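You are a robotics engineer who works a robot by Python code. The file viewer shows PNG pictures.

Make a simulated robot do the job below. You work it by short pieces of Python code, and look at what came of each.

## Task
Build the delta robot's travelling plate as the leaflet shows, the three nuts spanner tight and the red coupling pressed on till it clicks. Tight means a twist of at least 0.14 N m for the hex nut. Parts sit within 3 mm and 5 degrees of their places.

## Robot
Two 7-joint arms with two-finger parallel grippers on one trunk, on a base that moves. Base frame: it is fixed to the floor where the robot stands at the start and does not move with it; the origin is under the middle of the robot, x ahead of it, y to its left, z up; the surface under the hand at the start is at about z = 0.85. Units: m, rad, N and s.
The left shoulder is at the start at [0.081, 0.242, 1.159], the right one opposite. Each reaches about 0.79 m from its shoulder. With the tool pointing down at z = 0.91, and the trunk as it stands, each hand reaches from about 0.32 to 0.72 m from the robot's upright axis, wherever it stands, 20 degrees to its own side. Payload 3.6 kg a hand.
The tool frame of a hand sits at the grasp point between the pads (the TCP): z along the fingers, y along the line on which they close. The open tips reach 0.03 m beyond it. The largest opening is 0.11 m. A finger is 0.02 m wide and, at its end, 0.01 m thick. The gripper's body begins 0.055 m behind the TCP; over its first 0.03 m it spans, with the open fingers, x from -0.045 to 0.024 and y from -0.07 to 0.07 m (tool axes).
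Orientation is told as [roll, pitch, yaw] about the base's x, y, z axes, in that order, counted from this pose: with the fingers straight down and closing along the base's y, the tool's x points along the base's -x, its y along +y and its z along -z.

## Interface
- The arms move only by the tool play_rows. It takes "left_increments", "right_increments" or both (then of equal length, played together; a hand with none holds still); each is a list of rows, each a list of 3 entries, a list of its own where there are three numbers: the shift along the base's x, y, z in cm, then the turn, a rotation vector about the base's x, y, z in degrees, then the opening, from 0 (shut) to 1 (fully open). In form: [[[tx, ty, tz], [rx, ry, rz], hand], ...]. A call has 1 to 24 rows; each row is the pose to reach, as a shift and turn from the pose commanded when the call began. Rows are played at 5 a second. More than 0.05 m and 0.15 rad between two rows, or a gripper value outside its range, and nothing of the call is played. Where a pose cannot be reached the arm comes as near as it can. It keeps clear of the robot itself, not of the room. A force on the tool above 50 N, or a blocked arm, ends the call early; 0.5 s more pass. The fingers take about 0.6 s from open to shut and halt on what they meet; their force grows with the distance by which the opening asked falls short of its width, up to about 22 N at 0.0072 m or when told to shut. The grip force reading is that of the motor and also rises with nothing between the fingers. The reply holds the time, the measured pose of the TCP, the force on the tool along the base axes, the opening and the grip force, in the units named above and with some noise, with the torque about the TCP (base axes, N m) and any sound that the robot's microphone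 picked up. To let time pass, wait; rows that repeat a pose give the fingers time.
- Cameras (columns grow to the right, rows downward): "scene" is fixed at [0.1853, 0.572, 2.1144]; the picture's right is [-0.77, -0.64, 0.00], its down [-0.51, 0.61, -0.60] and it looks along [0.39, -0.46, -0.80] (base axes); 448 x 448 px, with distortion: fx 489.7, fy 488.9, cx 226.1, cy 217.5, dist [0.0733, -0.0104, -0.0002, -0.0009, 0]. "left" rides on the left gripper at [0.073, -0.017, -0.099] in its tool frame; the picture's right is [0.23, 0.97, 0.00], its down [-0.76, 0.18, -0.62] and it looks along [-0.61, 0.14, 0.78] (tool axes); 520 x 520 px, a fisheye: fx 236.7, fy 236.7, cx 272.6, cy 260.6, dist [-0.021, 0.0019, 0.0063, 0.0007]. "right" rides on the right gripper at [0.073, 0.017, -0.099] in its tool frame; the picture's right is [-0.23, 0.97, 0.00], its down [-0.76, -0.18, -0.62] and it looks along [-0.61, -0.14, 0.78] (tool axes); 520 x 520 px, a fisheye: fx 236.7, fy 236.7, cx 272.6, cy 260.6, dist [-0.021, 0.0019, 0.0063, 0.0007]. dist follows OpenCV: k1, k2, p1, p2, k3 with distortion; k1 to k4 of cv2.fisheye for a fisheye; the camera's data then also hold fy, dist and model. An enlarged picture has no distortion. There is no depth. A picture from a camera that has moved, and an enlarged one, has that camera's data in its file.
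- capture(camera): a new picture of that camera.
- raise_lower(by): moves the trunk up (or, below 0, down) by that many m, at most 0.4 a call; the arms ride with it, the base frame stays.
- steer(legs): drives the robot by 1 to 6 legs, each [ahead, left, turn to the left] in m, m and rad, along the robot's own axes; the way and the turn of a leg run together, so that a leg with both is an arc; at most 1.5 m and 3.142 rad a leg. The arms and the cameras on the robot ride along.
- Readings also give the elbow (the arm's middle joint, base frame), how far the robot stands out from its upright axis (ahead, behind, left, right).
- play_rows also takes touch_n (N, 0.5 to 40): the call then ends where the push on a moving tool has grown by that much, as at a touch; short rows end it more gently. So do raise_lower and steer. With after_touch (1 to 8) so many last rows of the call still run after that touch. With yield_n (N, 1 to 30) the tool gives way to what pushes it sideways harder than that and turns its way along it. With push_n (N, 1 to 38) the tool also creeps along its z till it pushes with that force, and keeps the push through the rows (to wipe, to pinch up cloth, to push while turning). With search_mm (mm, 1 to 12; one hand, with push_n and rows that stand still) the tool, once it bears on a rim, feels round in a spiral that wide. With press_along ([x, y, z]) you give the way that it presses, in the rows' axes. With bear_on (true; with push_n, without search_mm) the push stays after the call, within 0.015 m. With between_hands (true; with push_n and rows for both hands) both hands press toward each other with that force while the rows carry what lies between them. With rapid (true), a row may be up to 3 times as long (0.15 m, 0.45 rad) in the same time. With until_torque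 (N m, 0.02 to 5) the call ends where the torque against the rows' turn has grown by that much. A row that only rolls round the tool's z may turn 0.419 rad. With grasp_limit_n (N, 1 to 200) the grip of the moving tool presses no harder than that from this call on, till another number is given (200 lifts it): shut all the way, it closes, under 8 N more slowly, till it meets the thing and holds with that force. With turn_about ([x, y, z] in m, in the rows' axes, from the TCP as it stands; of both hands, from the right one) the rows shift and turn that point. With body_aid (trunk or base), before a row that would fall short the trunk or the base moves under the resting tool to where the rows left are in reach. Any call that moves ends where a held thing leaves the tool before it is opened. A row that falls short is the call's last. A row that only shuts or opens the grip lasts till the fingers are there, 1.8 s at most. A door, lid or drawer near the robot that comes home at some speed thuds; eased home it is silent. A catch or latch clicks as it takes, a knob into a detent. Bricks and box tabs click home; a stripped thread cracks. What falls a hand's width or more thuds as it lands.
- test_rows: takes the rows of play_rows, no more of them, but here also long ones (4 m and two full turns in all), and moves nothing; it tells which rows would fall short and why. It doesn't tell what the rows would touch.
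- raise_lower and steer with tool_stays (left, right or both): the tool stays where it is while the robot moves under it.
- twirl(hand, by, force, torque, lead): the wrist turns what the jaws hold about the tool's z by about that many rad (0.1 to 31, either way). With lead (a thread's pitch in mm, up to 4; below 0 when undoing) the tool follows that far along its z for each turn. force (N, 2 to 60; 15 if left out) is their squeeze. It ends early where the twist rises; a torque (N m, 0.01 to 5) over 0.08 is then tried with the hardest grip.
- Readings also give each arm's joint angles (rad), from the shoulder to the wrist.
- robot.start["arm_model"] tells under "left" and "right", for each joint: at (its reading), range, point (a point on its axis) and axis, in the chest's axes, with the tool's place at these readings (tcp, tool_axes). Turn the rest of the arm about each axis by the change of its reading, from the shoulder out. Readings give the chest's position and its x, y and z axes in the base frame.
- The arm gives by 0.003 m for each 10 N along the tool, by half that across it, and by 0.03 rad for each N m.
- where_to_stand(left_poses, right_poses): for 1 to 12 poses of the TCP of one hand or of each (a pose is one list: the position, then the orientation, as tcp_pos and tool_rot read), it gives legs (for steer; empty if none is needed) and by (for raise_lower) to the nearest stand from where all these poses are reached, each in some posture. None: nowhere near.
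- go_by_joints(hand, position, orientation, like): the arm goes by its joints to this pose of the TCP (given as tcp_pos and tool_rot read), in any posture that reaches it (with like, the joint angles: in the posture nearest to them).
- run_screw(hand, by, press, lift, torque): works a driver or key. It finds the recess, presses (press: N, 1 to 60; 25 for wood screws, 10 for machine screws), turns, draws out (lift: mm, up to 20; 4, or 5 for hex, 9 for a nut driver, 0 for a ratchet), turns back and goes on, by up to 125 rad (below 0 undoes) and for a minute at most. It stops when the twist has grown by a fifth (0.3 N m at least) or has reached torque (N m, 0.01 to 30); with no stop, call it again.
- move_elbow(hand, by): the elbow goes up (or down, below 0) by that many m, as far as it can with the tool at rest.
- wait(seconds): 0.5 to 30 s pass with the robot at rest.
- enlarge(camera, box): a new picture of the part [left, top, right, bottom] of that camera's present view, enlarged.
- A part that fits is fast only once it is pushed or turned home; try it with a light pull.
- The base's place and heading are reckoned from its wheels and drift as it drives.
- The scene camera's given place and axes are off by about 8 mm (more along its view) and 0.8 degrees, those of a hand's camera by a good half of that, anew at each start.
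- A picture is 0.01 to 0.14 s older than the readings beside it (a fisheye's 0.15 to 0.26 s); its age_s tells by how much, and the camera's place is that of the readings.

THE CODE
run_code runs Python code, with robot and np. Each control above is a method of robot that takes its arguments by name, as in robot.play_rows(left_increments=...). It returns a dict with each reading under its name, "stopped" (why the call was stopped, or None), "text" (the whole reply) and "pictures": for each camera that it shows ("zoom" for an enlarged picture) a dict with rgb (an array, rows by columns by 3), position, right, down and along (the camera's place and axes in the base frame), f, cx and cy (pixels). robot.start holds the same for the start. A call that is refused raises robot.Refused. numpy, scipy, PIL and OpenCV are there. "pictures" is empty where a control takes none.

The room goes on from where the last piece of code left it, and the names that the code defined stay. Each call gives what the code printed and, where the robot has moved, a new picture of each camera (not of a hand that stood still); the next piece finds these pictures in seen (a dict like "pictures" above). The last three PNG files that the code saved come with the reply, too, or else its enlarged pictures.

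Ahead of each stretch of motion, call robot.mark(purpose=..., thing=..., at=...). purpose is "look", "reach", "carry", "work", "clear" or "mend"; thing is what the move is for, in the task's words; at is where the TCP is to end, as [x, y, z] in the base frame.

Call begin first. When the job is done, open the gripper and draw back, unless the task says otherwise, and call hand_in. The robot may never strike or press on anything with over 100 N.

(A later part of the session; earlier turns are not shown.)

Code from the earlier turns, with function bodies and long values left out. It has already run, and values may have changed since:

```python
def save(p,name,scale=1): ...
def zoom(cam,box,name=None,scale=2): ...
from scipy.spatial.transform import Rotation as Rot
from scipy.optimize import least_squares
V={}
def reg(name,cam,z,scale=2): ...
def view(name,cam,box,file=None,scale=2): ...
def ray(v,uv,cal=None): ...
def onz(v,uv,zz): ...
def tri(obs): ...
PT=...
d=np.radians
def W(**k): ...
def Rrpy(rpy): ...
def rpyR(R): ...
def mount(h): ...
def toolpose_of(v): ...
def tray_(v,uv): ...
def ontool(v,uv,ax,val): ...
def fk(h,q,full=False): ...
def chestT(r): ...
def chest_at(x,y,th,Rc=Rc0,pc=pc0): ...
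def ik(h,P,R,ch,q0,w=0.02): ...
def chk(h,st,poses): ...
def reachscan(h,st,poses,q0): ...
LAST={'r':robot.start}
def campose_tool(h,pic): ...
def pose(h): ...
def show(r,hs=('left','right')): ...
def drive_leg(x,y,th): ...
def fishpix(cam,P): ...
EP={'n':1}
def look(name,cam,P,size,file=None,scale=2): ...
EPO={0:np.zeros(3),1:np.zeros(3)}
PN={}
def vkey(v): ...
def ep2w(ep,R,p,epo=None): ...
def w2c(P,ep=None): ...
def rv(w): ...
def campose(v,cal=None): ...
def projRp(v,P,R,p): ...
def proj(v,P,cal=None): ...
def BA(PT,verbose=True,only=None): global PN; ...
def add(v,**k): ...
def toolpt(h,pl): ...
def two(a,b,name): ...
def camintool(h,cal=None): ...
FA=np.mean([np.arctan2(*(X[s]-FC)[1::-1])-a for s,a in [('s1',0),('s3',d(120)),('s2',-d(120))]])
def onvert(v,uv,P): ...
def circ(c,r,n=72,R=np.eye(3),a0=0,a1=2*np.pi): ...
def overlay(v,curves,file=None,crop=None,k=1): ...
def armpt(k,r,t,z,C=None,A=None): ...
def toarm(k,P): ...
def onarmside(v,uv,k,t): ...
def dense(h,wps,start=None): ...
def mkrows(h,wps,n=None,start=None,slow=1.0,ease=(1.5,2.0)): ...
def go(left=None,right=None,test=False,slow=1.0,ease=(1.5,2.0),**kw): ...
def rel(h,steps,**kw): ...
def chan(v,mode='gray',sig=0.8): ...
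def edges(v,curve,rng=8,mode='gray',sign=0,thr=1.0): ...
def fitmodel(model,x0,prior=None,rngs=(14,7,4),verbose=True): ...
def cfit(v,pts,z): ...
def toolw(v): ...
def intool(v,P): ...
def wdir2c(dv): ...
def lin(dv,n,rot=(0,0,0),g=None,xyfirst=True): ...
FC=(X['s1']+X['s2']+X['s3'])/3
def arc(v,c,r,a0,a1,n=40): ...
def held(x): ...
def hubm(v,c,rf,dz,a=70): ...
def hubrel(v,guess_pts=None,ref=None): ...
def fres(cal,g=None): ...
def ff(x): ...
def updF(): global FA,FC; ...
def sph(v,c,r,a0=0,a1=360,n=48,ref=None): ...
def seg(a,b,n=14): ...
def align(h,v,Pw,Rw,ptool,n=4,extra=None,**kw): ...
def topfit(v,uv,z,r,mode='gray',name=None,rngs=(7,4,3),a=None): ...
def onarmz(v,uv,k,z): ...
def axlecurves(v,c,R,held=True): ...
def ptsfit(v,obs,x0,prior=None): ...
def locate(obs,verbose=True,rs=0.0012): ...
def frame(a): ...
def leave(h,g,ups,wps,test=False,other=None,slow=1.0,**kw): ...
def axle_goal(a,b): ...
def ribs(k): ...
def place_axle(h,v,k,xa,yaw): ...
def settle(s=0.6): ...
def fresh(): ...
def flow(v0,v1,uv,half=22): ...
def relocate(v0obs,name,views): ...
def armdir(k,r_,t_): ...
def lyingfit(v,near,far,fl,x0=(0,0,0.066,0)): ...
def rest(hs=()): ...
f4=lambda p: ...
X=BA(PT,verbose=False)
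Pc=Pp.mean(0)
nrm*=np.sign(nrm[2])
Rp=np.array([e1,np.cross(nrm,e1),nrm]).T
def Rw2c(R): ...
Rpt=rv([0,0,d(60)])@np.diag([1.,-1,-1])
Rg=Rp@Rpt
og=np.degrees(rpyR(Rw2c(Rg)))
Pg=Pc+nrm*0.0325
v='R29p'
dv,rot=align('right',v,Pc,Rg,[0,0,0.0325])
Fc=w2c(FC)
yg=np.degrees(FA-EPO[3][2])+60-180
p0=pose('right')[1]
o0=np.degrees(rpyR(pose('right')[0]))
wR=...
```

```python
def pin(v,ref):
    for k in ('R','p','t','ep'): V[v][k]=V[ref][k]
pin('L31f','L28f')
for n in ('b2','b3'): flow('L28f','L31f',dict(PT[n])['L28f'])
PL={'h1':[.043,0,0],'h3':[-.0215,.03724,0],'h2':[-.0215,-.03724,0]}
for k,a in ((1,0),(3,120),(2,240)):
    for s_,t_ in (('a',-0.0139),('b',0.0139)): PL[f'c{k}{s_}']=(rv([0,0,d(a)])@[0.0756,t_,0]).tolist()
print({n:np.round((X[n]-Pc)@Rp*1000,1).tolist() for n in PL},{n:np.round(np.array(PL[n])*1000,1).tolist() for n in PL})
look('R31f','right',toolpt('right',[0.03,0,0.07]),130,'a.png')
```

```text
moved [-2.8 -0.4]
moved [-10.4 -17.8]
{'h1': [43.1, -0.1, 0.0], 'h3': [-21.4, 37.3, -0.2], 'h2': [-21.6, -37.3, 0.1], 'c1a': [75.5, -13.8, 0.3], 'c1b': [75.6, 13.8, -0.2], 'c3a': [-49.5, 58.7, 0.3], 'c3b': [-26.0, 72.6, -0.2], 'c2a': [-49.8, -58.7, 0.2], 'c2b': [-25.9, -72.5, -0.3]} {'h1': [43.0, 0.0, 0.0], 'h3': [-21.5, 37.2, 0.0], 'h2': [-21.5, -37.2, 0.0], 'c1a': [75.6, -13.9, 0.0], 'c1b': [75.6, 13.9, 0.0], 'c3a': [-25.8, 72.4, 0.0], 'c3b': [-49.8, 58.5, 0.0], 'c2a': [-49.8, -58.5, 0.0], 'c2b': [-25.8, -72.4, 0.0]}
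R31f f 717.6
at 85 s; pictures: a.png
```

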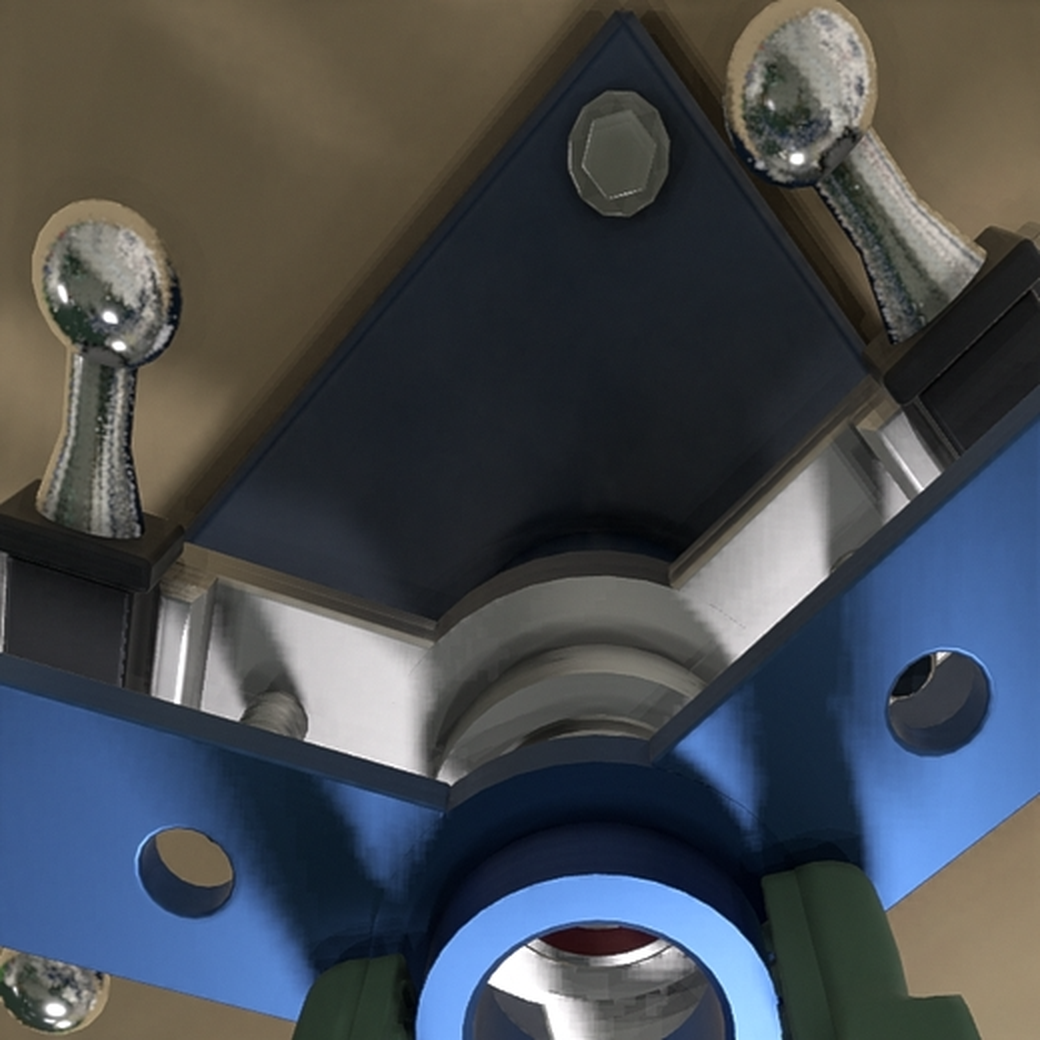

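```python
def ballpix(v,c):
    uv=proj(v,sph(v,c,0.0072,n=60)); return (uv.max(0)+uv.min(0))/2
def platefit(pobs,fobs,bobs,free):
    keys=sorted({vkey(v) for v in free}); bn=sorted({b for _,b,_ in bobs}); PN0={k:PN.get(k,np.zeros(6)).copy() for k in keys}
    def un(x):
        for i,k in enumerate(keys): PN[k]=PN0[k]+x[6+6*i:12+6*i]
        return FC*[1,1,0]+x[:3], rv([0,0,FA])@rv(x[3:6]), x[6+6*len(keys):].reshape(-1,3)
    def f(x):
        c,R,db=un(x); r=[]
        for v,n,uv in pobs: r.append((proj(v,c+R@PL[n])[0]-uv)/1.2)
        for v,n,uv in fobs: r.append((proj(v,X[n])[0]-uv)/1.2)
        for v,b,uv in bobs: r.append((ballpix(v,armpt(b[0],0.066,b[1]*0.043,0.916)+db[bn.index(b)])-uv)/1.5)
        for i,k in enumerate(keys): r.append(x[6+6*i:12+6*i]/(np.repeat([.003,.001],3) if k[0]=='right' else np.repeat([.0003,.0005],3)))
        r.append(db.ravel()/0.0005); return np.concatenate(r)
    s=least_squares(f,np.r_[0,0,0.96,np.zeros(3+6*len(keys)+3*len(bn))],x_scale=.001,loss='soft_l1'); c,R,db=un(s.x); sd=np.sqrt(np.diag(np.linalg.inv(s.jac.T@s.jac)))
    print('plate offset',np.round(s.x[:3]*1000,2),'turn',np.round(np.degrees(s.x[3:6]),2),'sd',np.round(sd[:3]*1000,2),np.round(np.degrees(sd[3:6]),2)); print('res',np.round(s.fun[:2*(len(pobs)+len(fobs)+len(bobs))],1)); print({k:np.round(PN[k]*1000,1) for k in keys},np.round(db*1000,1)); return c,R
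def O(v,**k): return [(v,n,np.array(uv,float)) for n,uv in k.items()]
pobs=O('R31p',h2=(556,750),c3a=(147,434),c3b=(149,566),c1b=(807,265),c1a=(880,395))+O('R31f',h3=(185,871),h1=(939,701))+O('L31f',h3=(697,472),h1=(812,750),c3b=(661,305),c3a=(857,418),c2a=(69,423),c2b=(164,545),c1a=(873,852))+O('S31',h1=(369,296),h3=(475,560),c1a=(304,184),c1b=(226,258),c3a=(388,675),c3b=(510,697),c2a=(836,369),c2b=(794,273))
fobs=O('R31f',b4=(618,154))+O('R31p',n1=(827,763))+O('L31f',b2=(630,192),b3=(1003,112))
bobs=[('R31f',(3,-1),(107,284)),('R31f',(1,1),(801,92)),('R31p',(1,-1),(826,479)),('S31',(3,-1),(277,708)),('S31',(3,1),(642,779)),('S31',(1,1),(184,449)),('L31f',(3,1),(652,103))]
V['L31f']['t']=LAST['r']['time_s']; PN[vkey('L31f')]=PN[vkey('L28f')].copy()
cP,RP=platefit(pobs,fobs,bobs,['R31p','L31f'])
Rt,pt=toolw('R31p'); print('in tool',intool('R31p',cP),np.degrees(rpyR(Rt)),np.degrees(Rot.from_matrix(Rt.T@RP@Rpt).as_rotvec()))
print([np.round(proj('S31',X[n])[0]-uv,1) for n,uv in [('b4',(215,626)),('b2',(782,607)),('b3',(522,870))]])
```

```text
plate offset [  1.83   1.18 959.18] turn [ 0.2   0.09 -0.02] sd [0.11 0.16 0.25] [0.11 0.15 0.07]
res [ 0.1  0.3  0.4 -1.1  1.2 -0.3 -2.8 -1.4  0.4  3.1  0.9  0.5 -0.8  1.8  1.9 -0.1  0.3 -0.2 -1.6 -1.9 -0.6  0.7 -1.4 -1.3  0.5  0.4  1.1  1.1 -0.6  1.7 -0.6
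  1.1 -0.4 -0.1 -0.7 -1.7 -1.2 -1.8 -1.  -0.2  0.   0.3 -1.4  0.4 -0.4 -1.6  1.7  0.9  0.2  1.   1.7  0.8 -0.1 -0.4  0.1 -0.3 -0.4  0.2  0.4 -0.6 -0.7  0.
  0.6  0.7 -0.5 -0.1]
{('left', 84.9): array([ 0.1,  0.3, -0.1, -0.1, -0.4, -0.2]), ('right', 84.9): array([-0.2,  2. , -0.1,  0.2, -0.8,  0.1])} [[ 0.4 -0.1  0.1]
 [-0.1 -1.4  0.2]
 [-0.6 -0.3 -0.2]
 [ 0.2  0.1 -0.4]]
in tool [ 0.0006 -0.0001  0.0324] [  -0.1603   -0.037  -123.2631] [0.0125 0.1648 0.0703]
[array([ 0. , -0.6]), array([-0.9, -2.1]), array([-1.1,  0.9])]
at 85 s; pictures: none, as the robot has not moved
```

```python
dv=wdir2c([-0.00183,-0.00118,0]); rot=np.array([-0.15,-0.05,0.0])
zs=[0.002,0.006,0.009,0.011,0.013,0.016,0.020,0.024,0.027,0.029,0.031,0.0325]
r=rel('right',[([dv[0]*min(1,(i+1)/2),dv[1]*min(1,(i+1)/2),-z_],rot*min(1,(i+1)/2),None) for i,z_ in enumerate(zs)],touch_n=7)
look('R32p','right',toolpt('right',[0,0,0.03]),250,'a.png'); look('L32f','left',w2c([FC[0],FC[1],0.93]),80,'b.png')
```

```text
t 87.6 stopped: None
right [0.5834, -0.0338, 0.962] [   0.06    0.   -122.9 ] F [1.5, -1.5, 3.2] T [0.08, 0.07, -0.01] gap 0.0357 21.7 q [1.737, 0.133, -1.588, 1.854, -2.189, 1.892, -0.138]
  > right joints allow a turn about the tool's z of: [3.491, -2.967]
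R32p f 358.1
L32f f 622.3
at 88 s; pictures: scene, right, a.png, b.png
```

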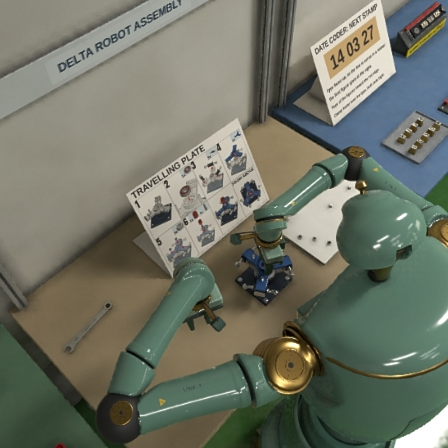

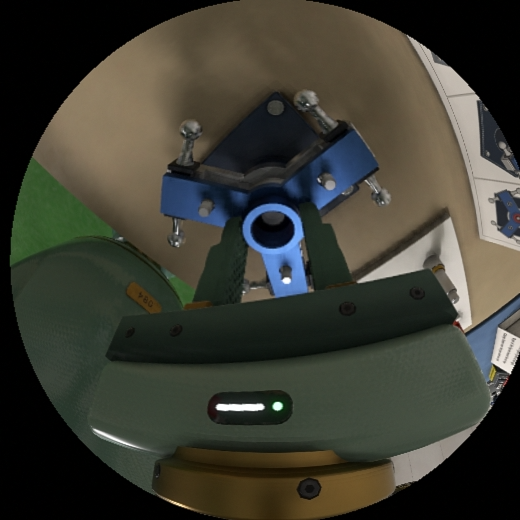

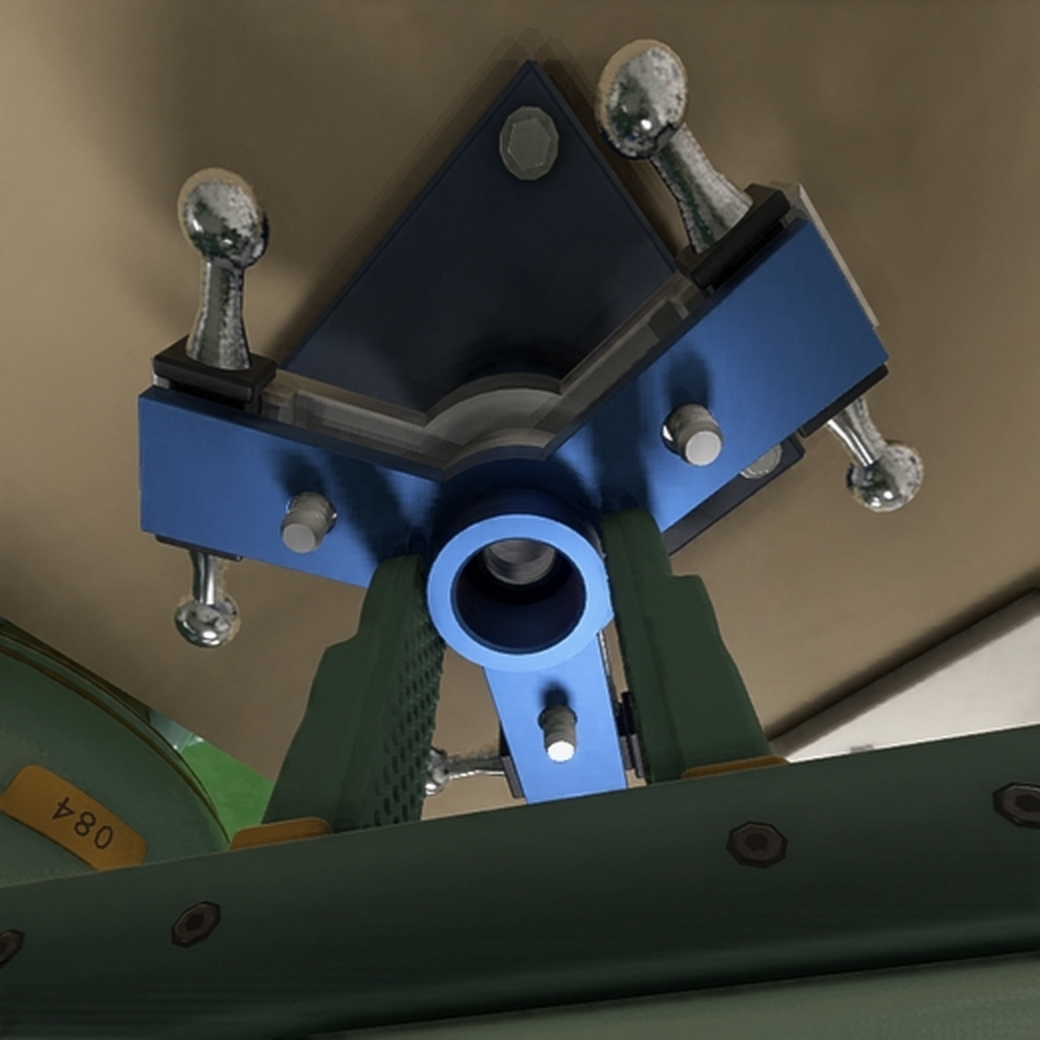

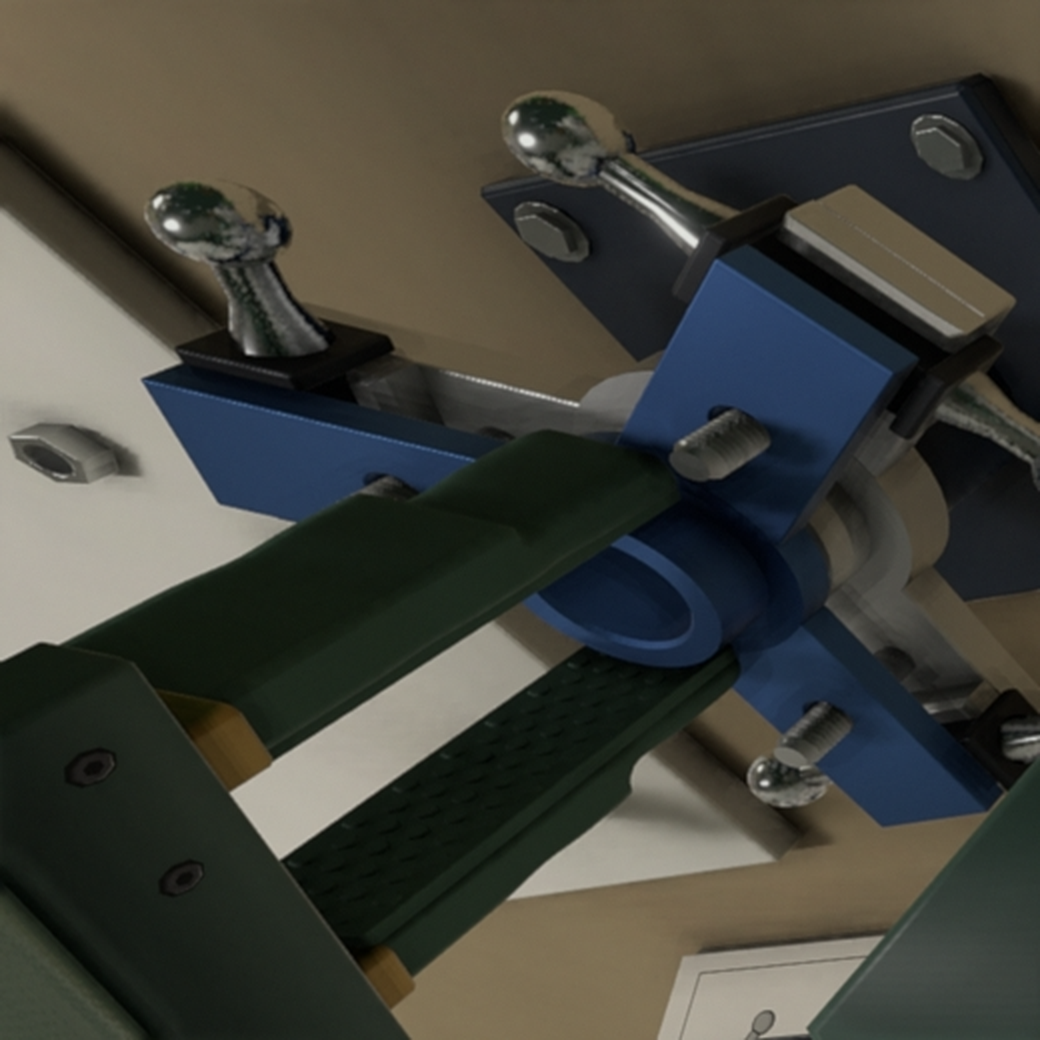

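```python
def hexpts(c,a,af=0.013): return np.array([np.array(c)+af/np.sqrt(3)*np.array([np.cos(a+d(30+60*k)),np.sin(a+d(30+60*k)),0]) for k in range(7)])
def hexfrom(v,uvs,z):
    """centre, direction of a flat's normal (deg, mod 60) and width across flats, from top corners"""
    P=np.array([onz(v,uv,z) for uv in uvs]); c,r_=cfit(v,uvs,z); an=np.angle(np.mean(np.exp(6j*np.arctan2(P[:,1]-c[1],P[:,0]-c[0]))))/6
    return c,(np.degrees(an)+30)%60,r_*np.sqrt(3)
zn=X['n1'][2]; print(zn)
print(hexfrom('R16n',[(527,268),(567,248),(613,277),(619,330),(577,353),(529,321)],zn),hexfrom('R28n',[(430,327),(449,288),(500,301),(527,359),(507,401),(459,385)],zn),hexfrom('L21n',[(887,684),(928,669),(972,697),(975,731),(934,745),(888,719)],zn))
print(hexfrom('R16n',[(562,590),(571,551),(615,545),(652,583),(641,626),(598,628)],zn),hexfrom('R28n',[(595,628),(627,606),(666,629),(678,675),(649,701),(606,676)],zn),hexfrom('L21n',[(600,565),(606,529),(653,525),(694,559),(691,596),(642,599)],zn))
print(hexfrom('R16n',[(547,817),(567,786),(606,791),(631,829),(613,860),(571,854)],zn),hexfrom('R28n',[(699,898),(729,879),(763,900),(764,941),(733,960),(698,935)],zn),hexfrom('L21n',[(274,339),(291,303),(346,311),(389,358),(375,395),(317,386)],zn))
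```

```text
0.8664671182966193
(array([ 0.5794, -0.2236,  0.8665]), np.float64(0.41256890266670254), np.float64(0.012971299004045988)) (array([ 0.5792, -0.2236,  0.8665]), np.float64(58.67509560174372), np.float64(0.012749584666747612)) (array([ 0.5793, -0.2247,  0.8665]), np.float64(58.184805321958194), np.float64(0.013447574143125855))
(array([ 0.5407, -0.2462,  0.8665]), np.float64(42.54236961959241), np.float64(0.013128324528970118)) (array([ 0.5404, -0.2459,  0.8665]), np.float64(42.64164845201196), np.float64(0.012694543712553989)) (array([ 0.541 , -0.2476,  0.8665]), np.float64(43.62244763218797), np.float64(0.0126865162657147))
(array([ 0.4979, -0.2617,  0.8665]), np.float64(28.15152116391149), np.float64(0.013083462063568564)) (array([ 0.4976, -0.2617,  0.8665]), np.float64(35.18885606320467), np.float64(0.012993973660697123)) (array([ 0.498 , -0.2634,  0.8665]), np.float64(28.607569970544176), np.float64(0.012566643527592822))
at 88 s; pictures: none, as the robot has not moved
```

```python
N=w2c(X['n1']); yn=-90.7-np.degrees(EPO[3][2]); p0=pose('right')[1]
wR=[([p0[0],p0[1]-0.03,1.005],[0,0,-118],0.35),([N[0],N[1]+0.025,0.985],[0,0,-95],0.24),([N[0],N[1],0.945],[0,0,yn],0.22),([N[0],N[1],0.918],[0,0,yn],0.22)]
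leave('right',0.385,[0.005,0.02],wR,test=True)
robot.mark(purpose='reach',thing='hex nut',at=[N[0],N[1],0.892])
r=leave('right',0.385,[0.005,0.02],wR); rest()
look('R33n','right',N,80,'a.png'); look('S33','scene',[FC[0],FC[1],0.92],75,'b.png'); look('R33m','right',w2c(X['n2']),150,'c.png')
```

```text
11 every row is in reach
t 90.9 stopped: None
right [0.5848, -0.2197, 0.9153] [  0.     0.   -89.95] F [0.0, 0.5, -0.2] T [-0.01, 0.01, 0.0] gap 0.024 0.1 q [1.754, 0.677, -1.768, 2.035, -2.152, 1.674, -0.972]
  > right joints allow a turn about the tool's z of: [4.363, -2.094]
t 91.5 stopped: None
R33n f 1427.7
S33 f 2926.7
R33m f 717.1
at 91 s; pictures: scene, right, a.png, b.png, c.png
```

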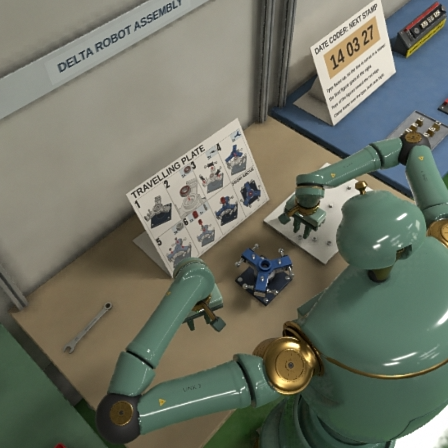

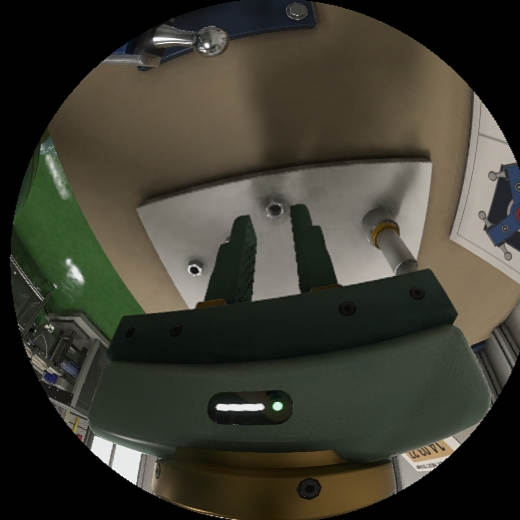

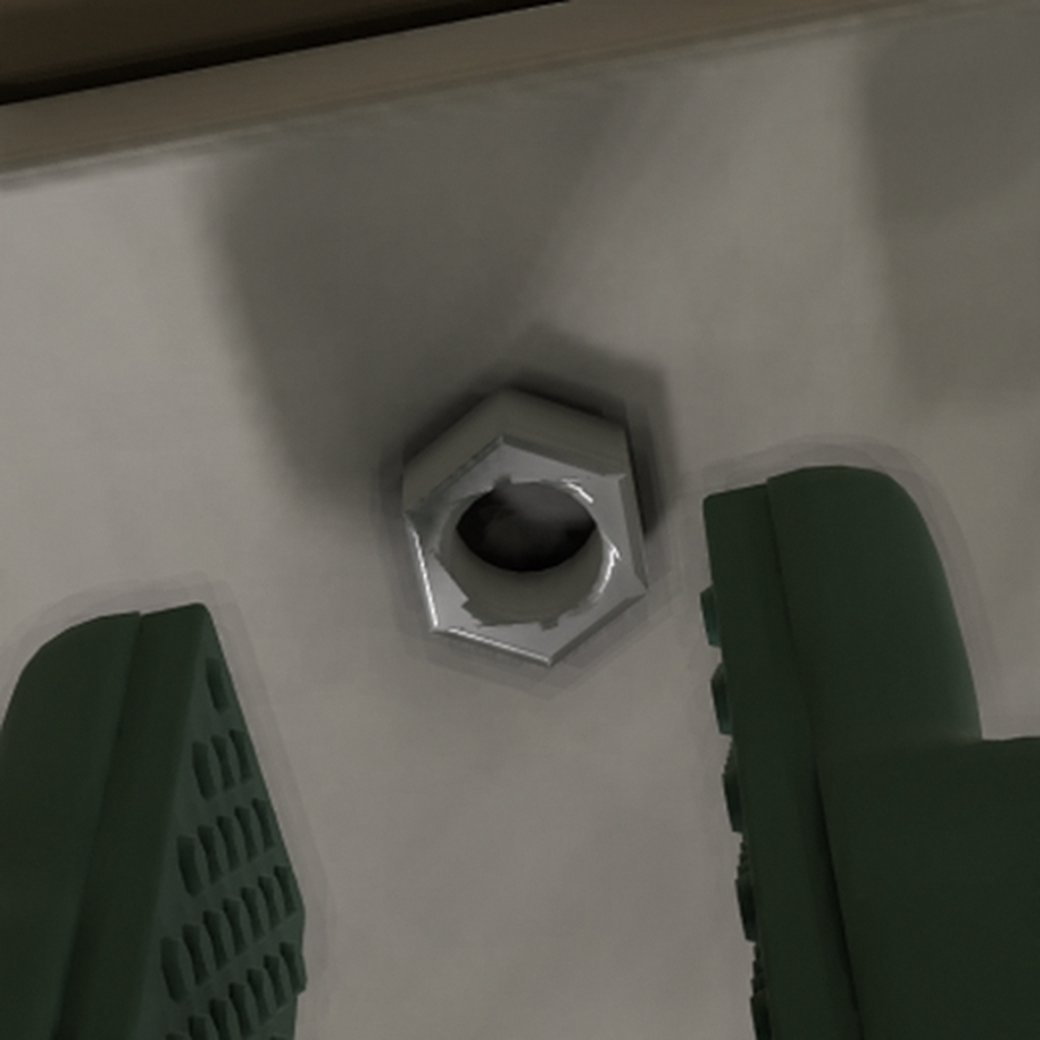

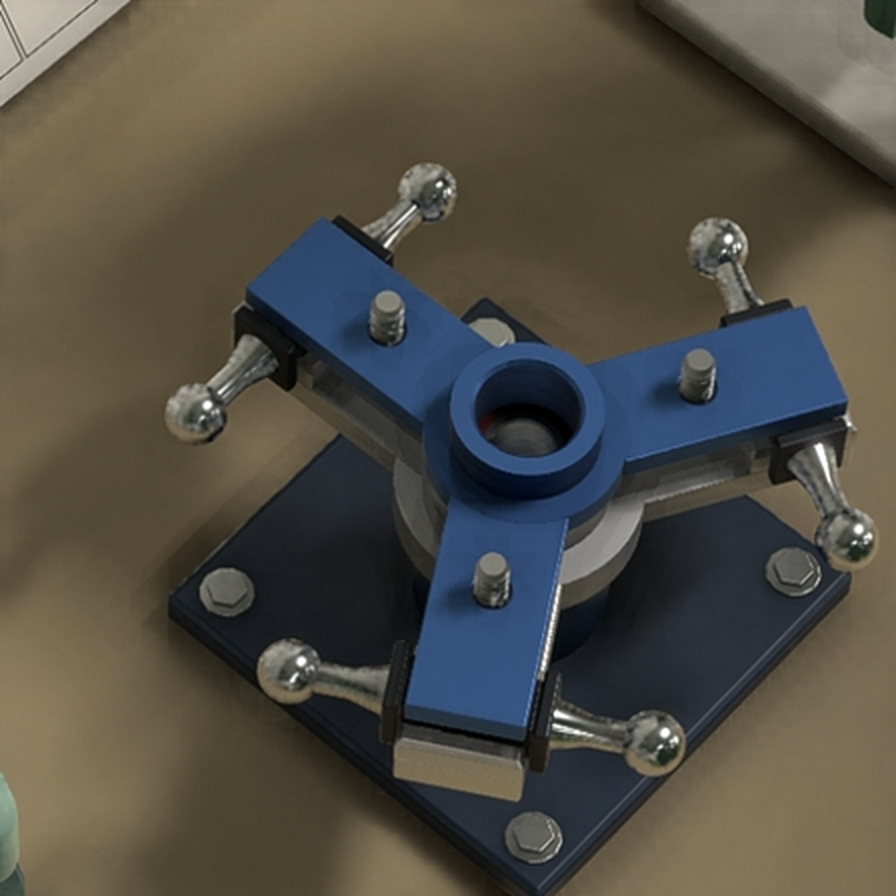

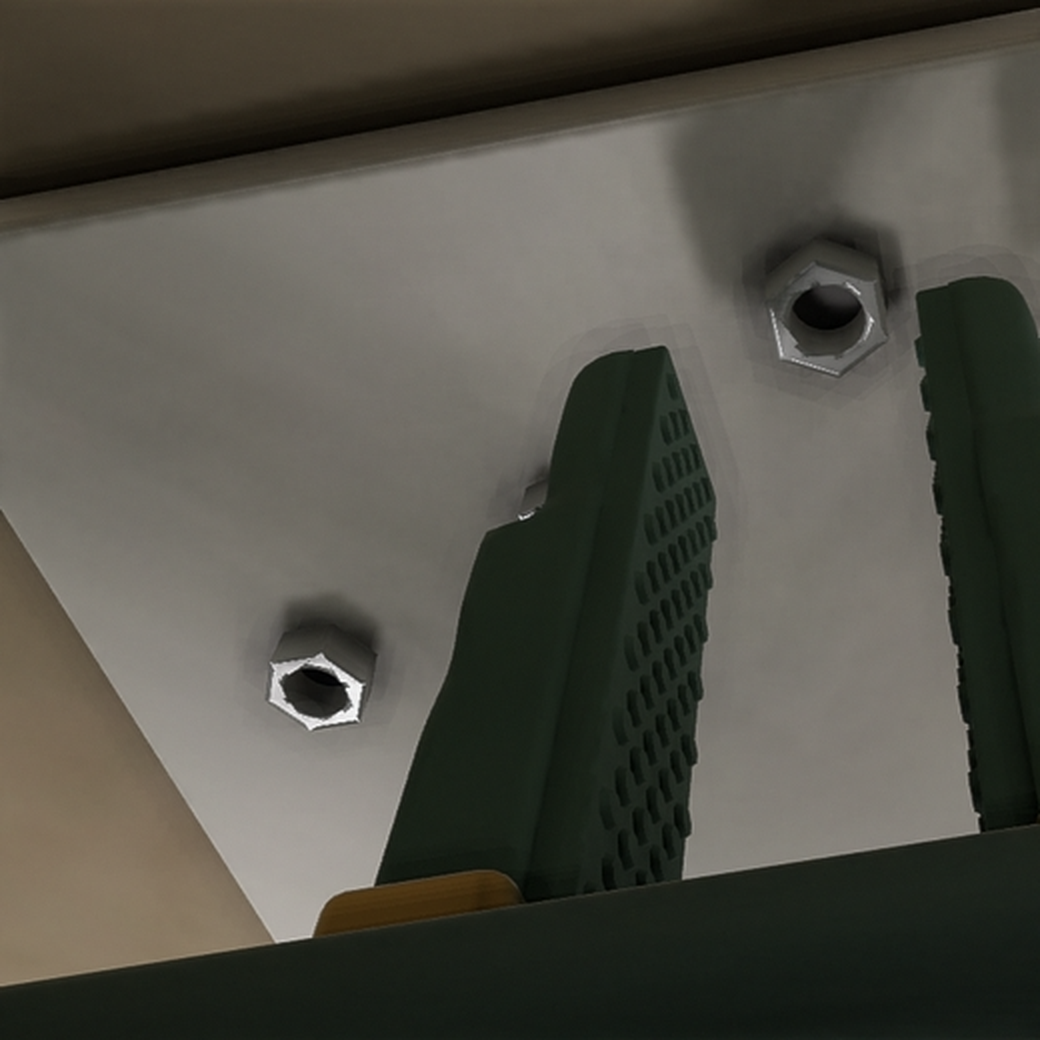

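```python
v='R33n'; c_,a_,w_=hexfrom(v,[(404,512),(501,434),(631,471),(648,594),(551,667),(432,634)],X['n1'][2]); un=proj(v,c_)[0]; print(c_,a_,w_,un)
locate([(v,X['n1'],un),('R33m',X['n3'],(316,691))])
c_,a_,w_=hexfrom(v,[(404,512),(501,434),(631,471),(648,594),(551,667),(432,634)],X['n1'][2]); print(c_,a_,w_,intool(v,c_))
print('bottom',[onvert(v,ub_,onz(v,ut_,c_[2]))[2] for ut_,ub_ in [((501,434),(503,389)),((631,471),(624,428)),((404,512),(403,465))]])
def nutyaw(a,near): 
    y=a-90; return near+(y-near+30)%60-30
yw=nutyaw(a_,-90); print(yw)
dv,rot=align('right',v,c_,Rrpy(d([0,0,yw])),[0,0,0.0258])
```

```text
[ 0.579  -0.2255  0.8665] 57.78469088868624 0.013081259916931811 [527.9035 553.0091]
PN [ 0.2  1.2 -1.3] [ 0.01 -0.01 -0.02] res [ 0.1  0.1 -0.2 -0.3]
[ 0.5794 -0.2236  0.8665] 57.762439709616146 0.012971276450946699 [-0.      0.0021  0.048 ]
bottom [np.float64(0.8603269913375367), np.float64(0.8606533074887477), np.float64(0.8602858449641618)]
-92.23756029038385
shift [ 0.002   0.0001 -0.0222] turn [-0.1072 -0.0417 -1.8006]
at 91 s; pictures: none, as the robot has not moved
```

```python
r=rel('right',lin(dv,4,rot)+[(dv,rot,None),(dv,rot,0.0)])
assert 0.011<r['right_finger_gap']<0.0138
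S1=w2c(X['s1']); p0=pose('right')[1]
wR=[([p0[0],p0[1],0.93],[0,0,-91],None),([p0[0]+0.01,p0[1]+0.06,1.0],[0,0,-90],None),([S1[0]-0.004,S1[1]-0.03,1.015],[0,0,-90],None),([S1[0],S1[1],0.992],[0,0,-90],None)]
robot.mark(purpose='carry',thing='hex nut',at=[S1[0],S1[1],0.973])
r=go(right=wR); rest(('right',))
look('R34n','right',toolpt('right',[0,0,0.038]),80,'a.png'); look('R34f','right',w2c([FC[0],FC[1],0.93]),170,'b.png'); look('L34n','left',S1+[0,0,0.008],40,'c.png')
```

```text
t 93.0 stopped: None
right [0.5879, -0.2193, 0.8931] [ -0.06   0.   -91.79] F [0.2, 0.3, -1.1] T [0.0, 0.02, -0.01] gap 0.0124 22.1 q [1.707, 0.663, -1.784, 2.005, -2.185, 1.641, -0.932]
  > right joints allow a turn about the tool's z of: [4.363, -2.269]
t 95.2 stopped: None
right [0.6276, -0.0359, 0.9923] [  0.11  -0.06 -90.07] F [-0.1, 0.8, 0.0] T [0.03, -0.02, 0.0] gap 0.0124 22.2 q [1.866, 0.101, -1.628, 1.679, -2.033, 1.829, -0.833]
  > right joints allow a turn about the tool's z of: [4.189, -2.269]
t 95.7 stopped: None
right [0.6269, -0.0362, 0.9907] [  0.17   0.06 -90.07] F [0.1, -0.1, 0.7] T [-0.02, 0.01, 0.04] gap 0.0124 21.7 q [1.864, 0.101, -1.628, 1.677, -2.033, 1.827, -0.834]
R34n f 1458.6
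R34f f 559.3
L34n f 1391.7
at 96 s; pictures: scene, right, a.png, b.png, c.png
```

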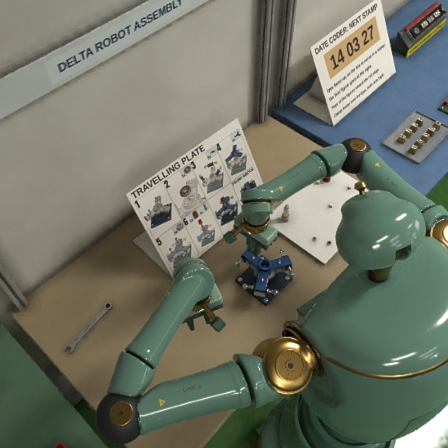

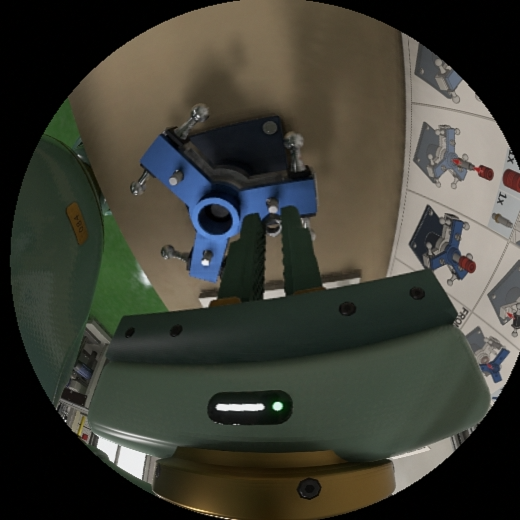

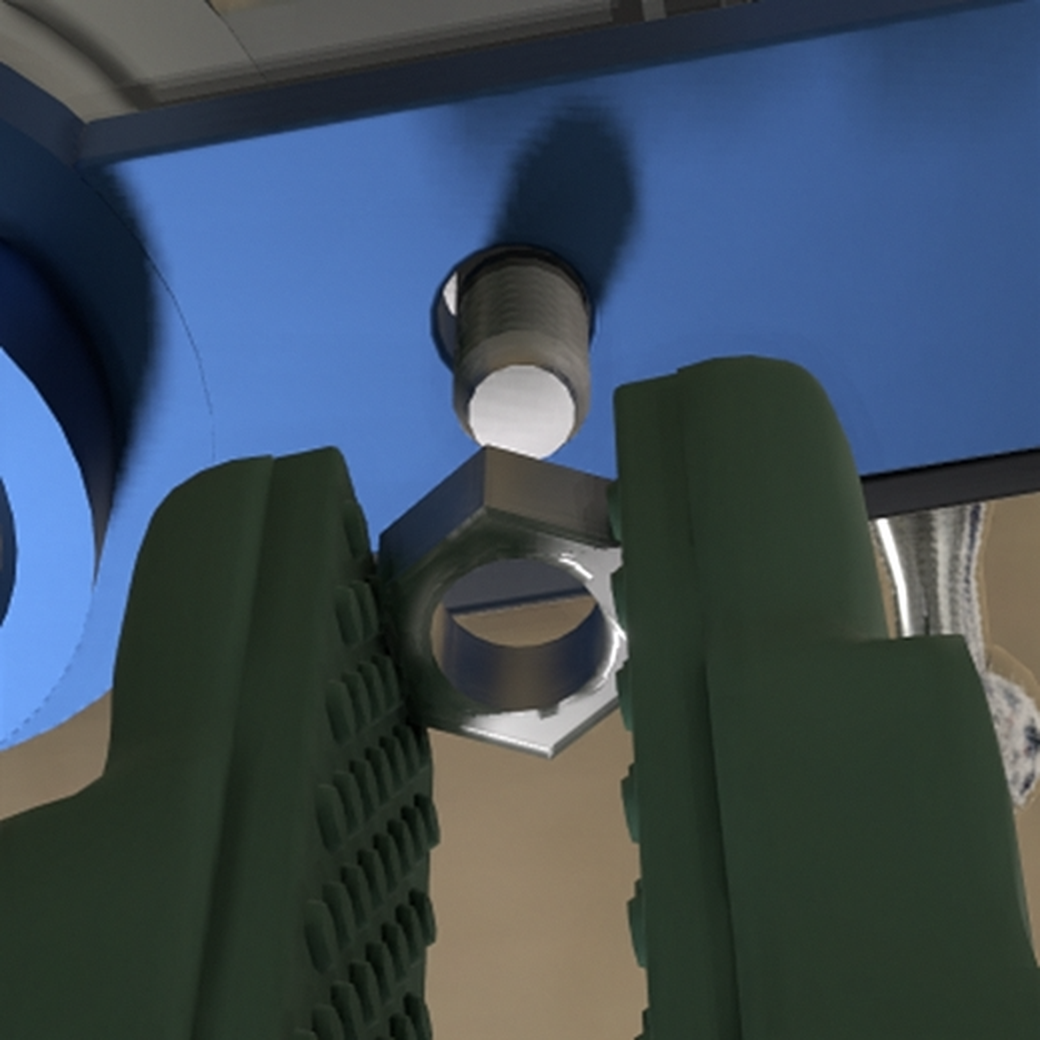

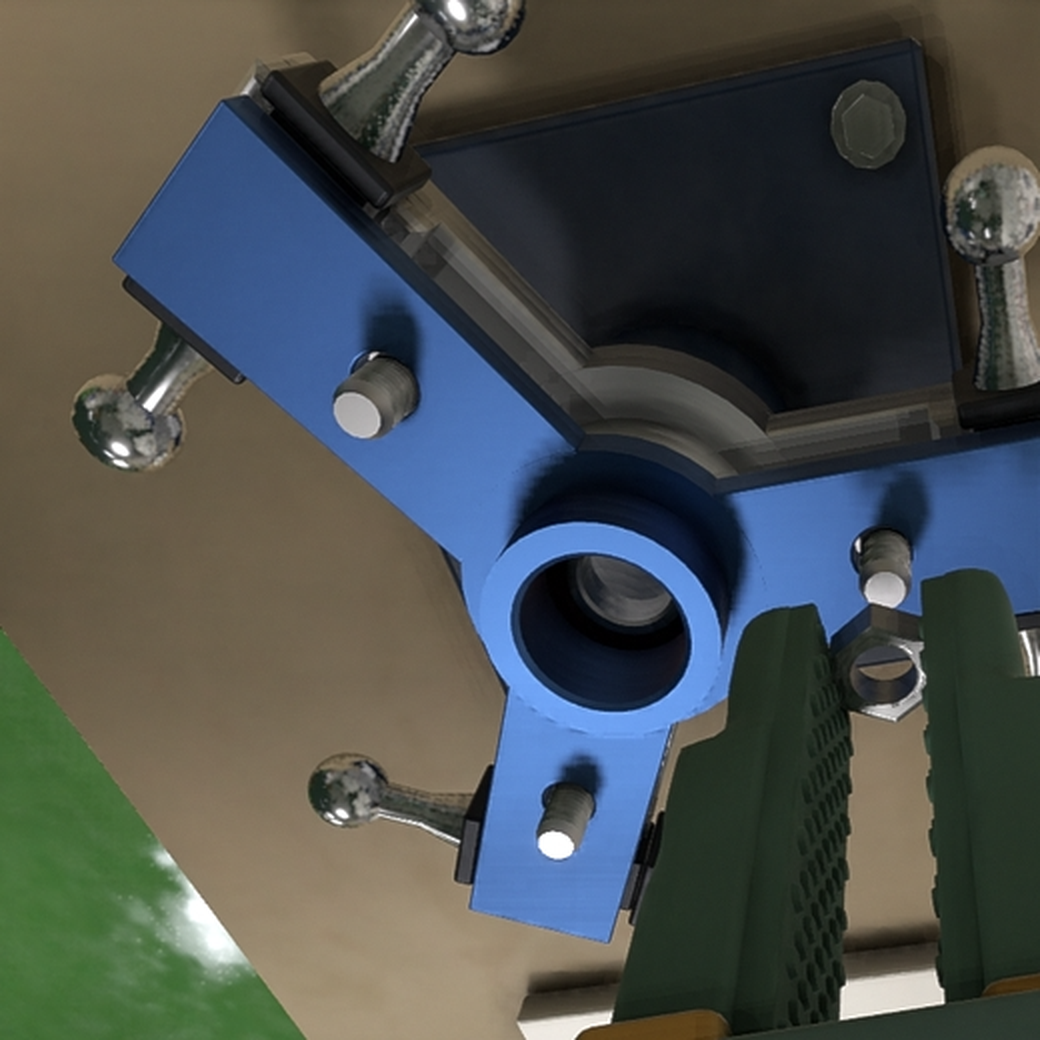

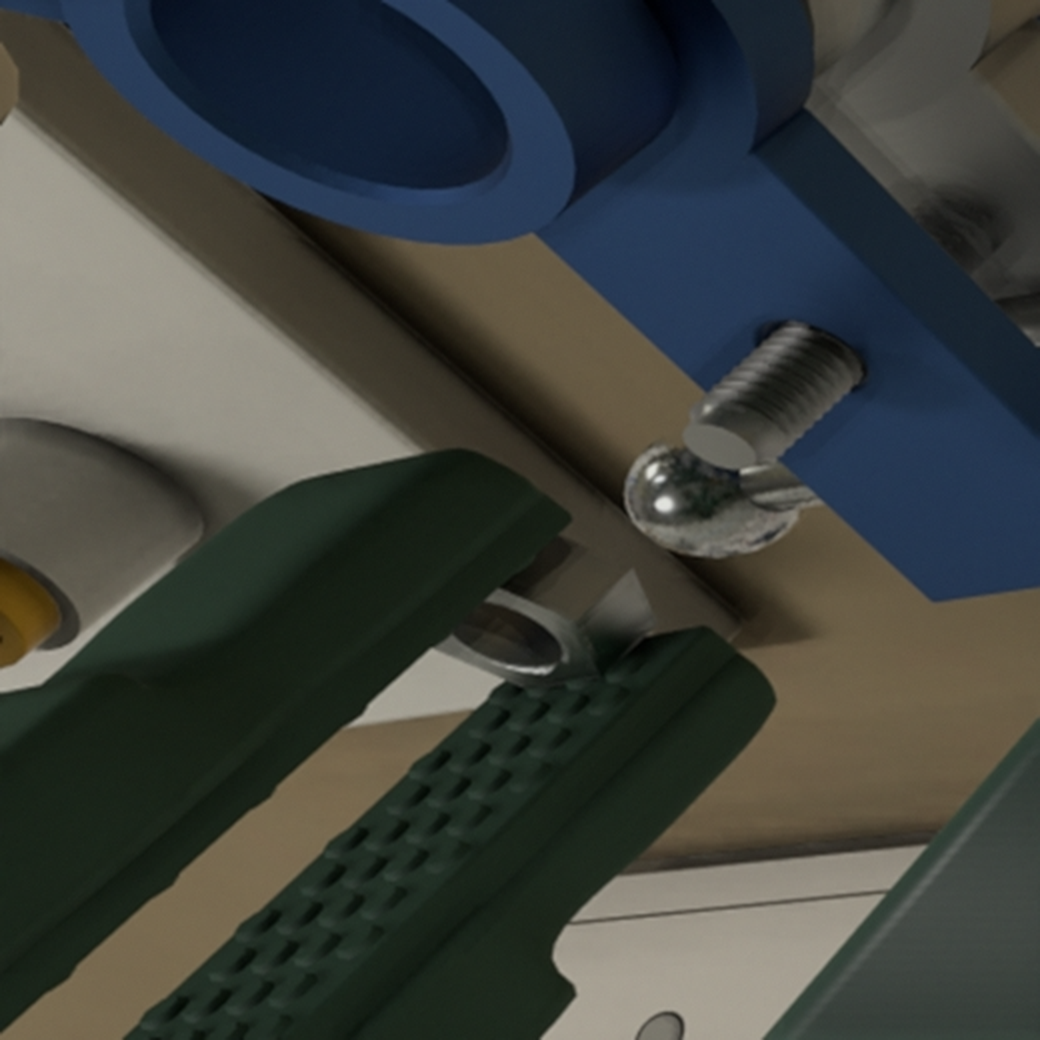

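```python
v='R34f'
locate([(v,X['s3'],topfit(v,(357,414),0.9415,0.003,rngs=(4,3))),(v,X['s2'],topfit(v,(556,845),0.9415,0.003,rngs=(4,3))),('R34n',X['s1'],topfit('R34n',(521,412),0.9415,0.003,rngs=(6,3),a=(-150,150))),(v,X['b4'],(867,128))])
def heldnut(v,up,um,ubot):
    ap,am=ontool2(v,up,2,0.0258),ontool2(v,um,2,0.0258); print('corners',ap,am,'across',np.linalg.norm(ap-am),'bottom',ontool2(v,ubot,0,ap[0]+0.0001)); return (ap+am)/2
def ontool2(v,uv,ax,val):
    Rt,pt=toolw(v); p,dd=ray(v,uv); p=Rt.T@(p-pt); dd=Rt.T@dd; return p+dd*(val-p[ax])/dd[ax]
nt=heldnut('R34n',(486,507),(551,758),(487,445)); Rt,pt=toolw('R34n'); nw=pt+Rt@nt; print(nt,nw-X['s1'],np.degrees(rpyR(Rt)))
pin('L34n','L28f'); print(proj('L34n',X['s1']),proj('L34n',nw),proj('L34n',pt+Rt@(nt+[0.0075,0,0.0065])))
```

```text
fit [ 0.5584 -0.001   0.003 ] n [36] med res 0.02
fit [ 0.5539 -0.0757  0.003 ] n [36] med res 0.17
fit [ 0.6209 -0.0423  0.003 ] n [38] med res 0.18
PN [-0.   1.5 -0.7] [ 0.02 -0.03  0.02] res [ 0.4  0.8  0.1  0.5 -0.5 -0.2  1.  -0.8]
corners [ 0.007  -0.      0.0258] [-0.0078 -0.0001  0.0258] across 0.014841863119199735 bottom [ 0.0071 -0.      0.0321]
[-0.0004 -0.0001  0.0258] [-0.0004 -0.0008  0.023 ] [  0.2577   0.0579 -90.4672]
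[[721.7752 446.2653]] [[511.9336 628.8908]] [[641.2088 560.5723]]
at 96 s; pictures: none, as the robot has not moved
```

```python
def setnut(h,off,rot,gap):
    dv=wdir2c([-off[0],-off[1],0]); zs=np.r_[0.002,0.006,np.linspace(0.010,gap-0.001,3),gap+0.0003,gap+0.0015,gap+0.0027,gap+0.004]
    return rel(h,[([dv[0]*min(1,(i+1)/2),dv[1]*min(1,(i+1)/2),-z_],np.array(rot)*min(1,(i+1)/2),None) for i,z_ in enumerate(zs)],touch_n=4)
r=setnut('right',nw-X['s1'],[-0.2,0,0],0.0167); rest(('right',))
look('R35n','right',toolpt('right',[0,0,0.03]),80,'a.png'); look('R35f','right',w2c([FC[0],FC[1],0.93]),170,'b.png'); look('L35n','left',S1+[0,0,0.0],40,'c.png')
```

```text
t 98.0 stopped: None
right [0.6268, -0.0354, 0.9695] [  0.11   0.06 -90.07] F [-0.6, 0.9, 0.5] T [0.0, 0.01, -0.02] gap 0.0124 21.9 q [1.827, 0.098, -1.653, 1.677, -2.056, 1.794, -0.813]
  > right joints allow a turn about the tool's z of: [4.189, -2.269]
t 98.5 stopped: None
right [0.6268, -0.0353, 0.9694] [  0.11   0.06 -90.07] F [-0.2, 0.1, 0.0] T [0.0, 0.01, -0.02] gap 0.0124 21.8 q [1.827, 0.098, -1.653, 1.677, -2.058, 1.794, -0.813]
R35n f 1467.7
R35f f 569.9
L35n f 1445.2
at 98 s; pictures: scene, right, a.png, b.png, c.png
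```

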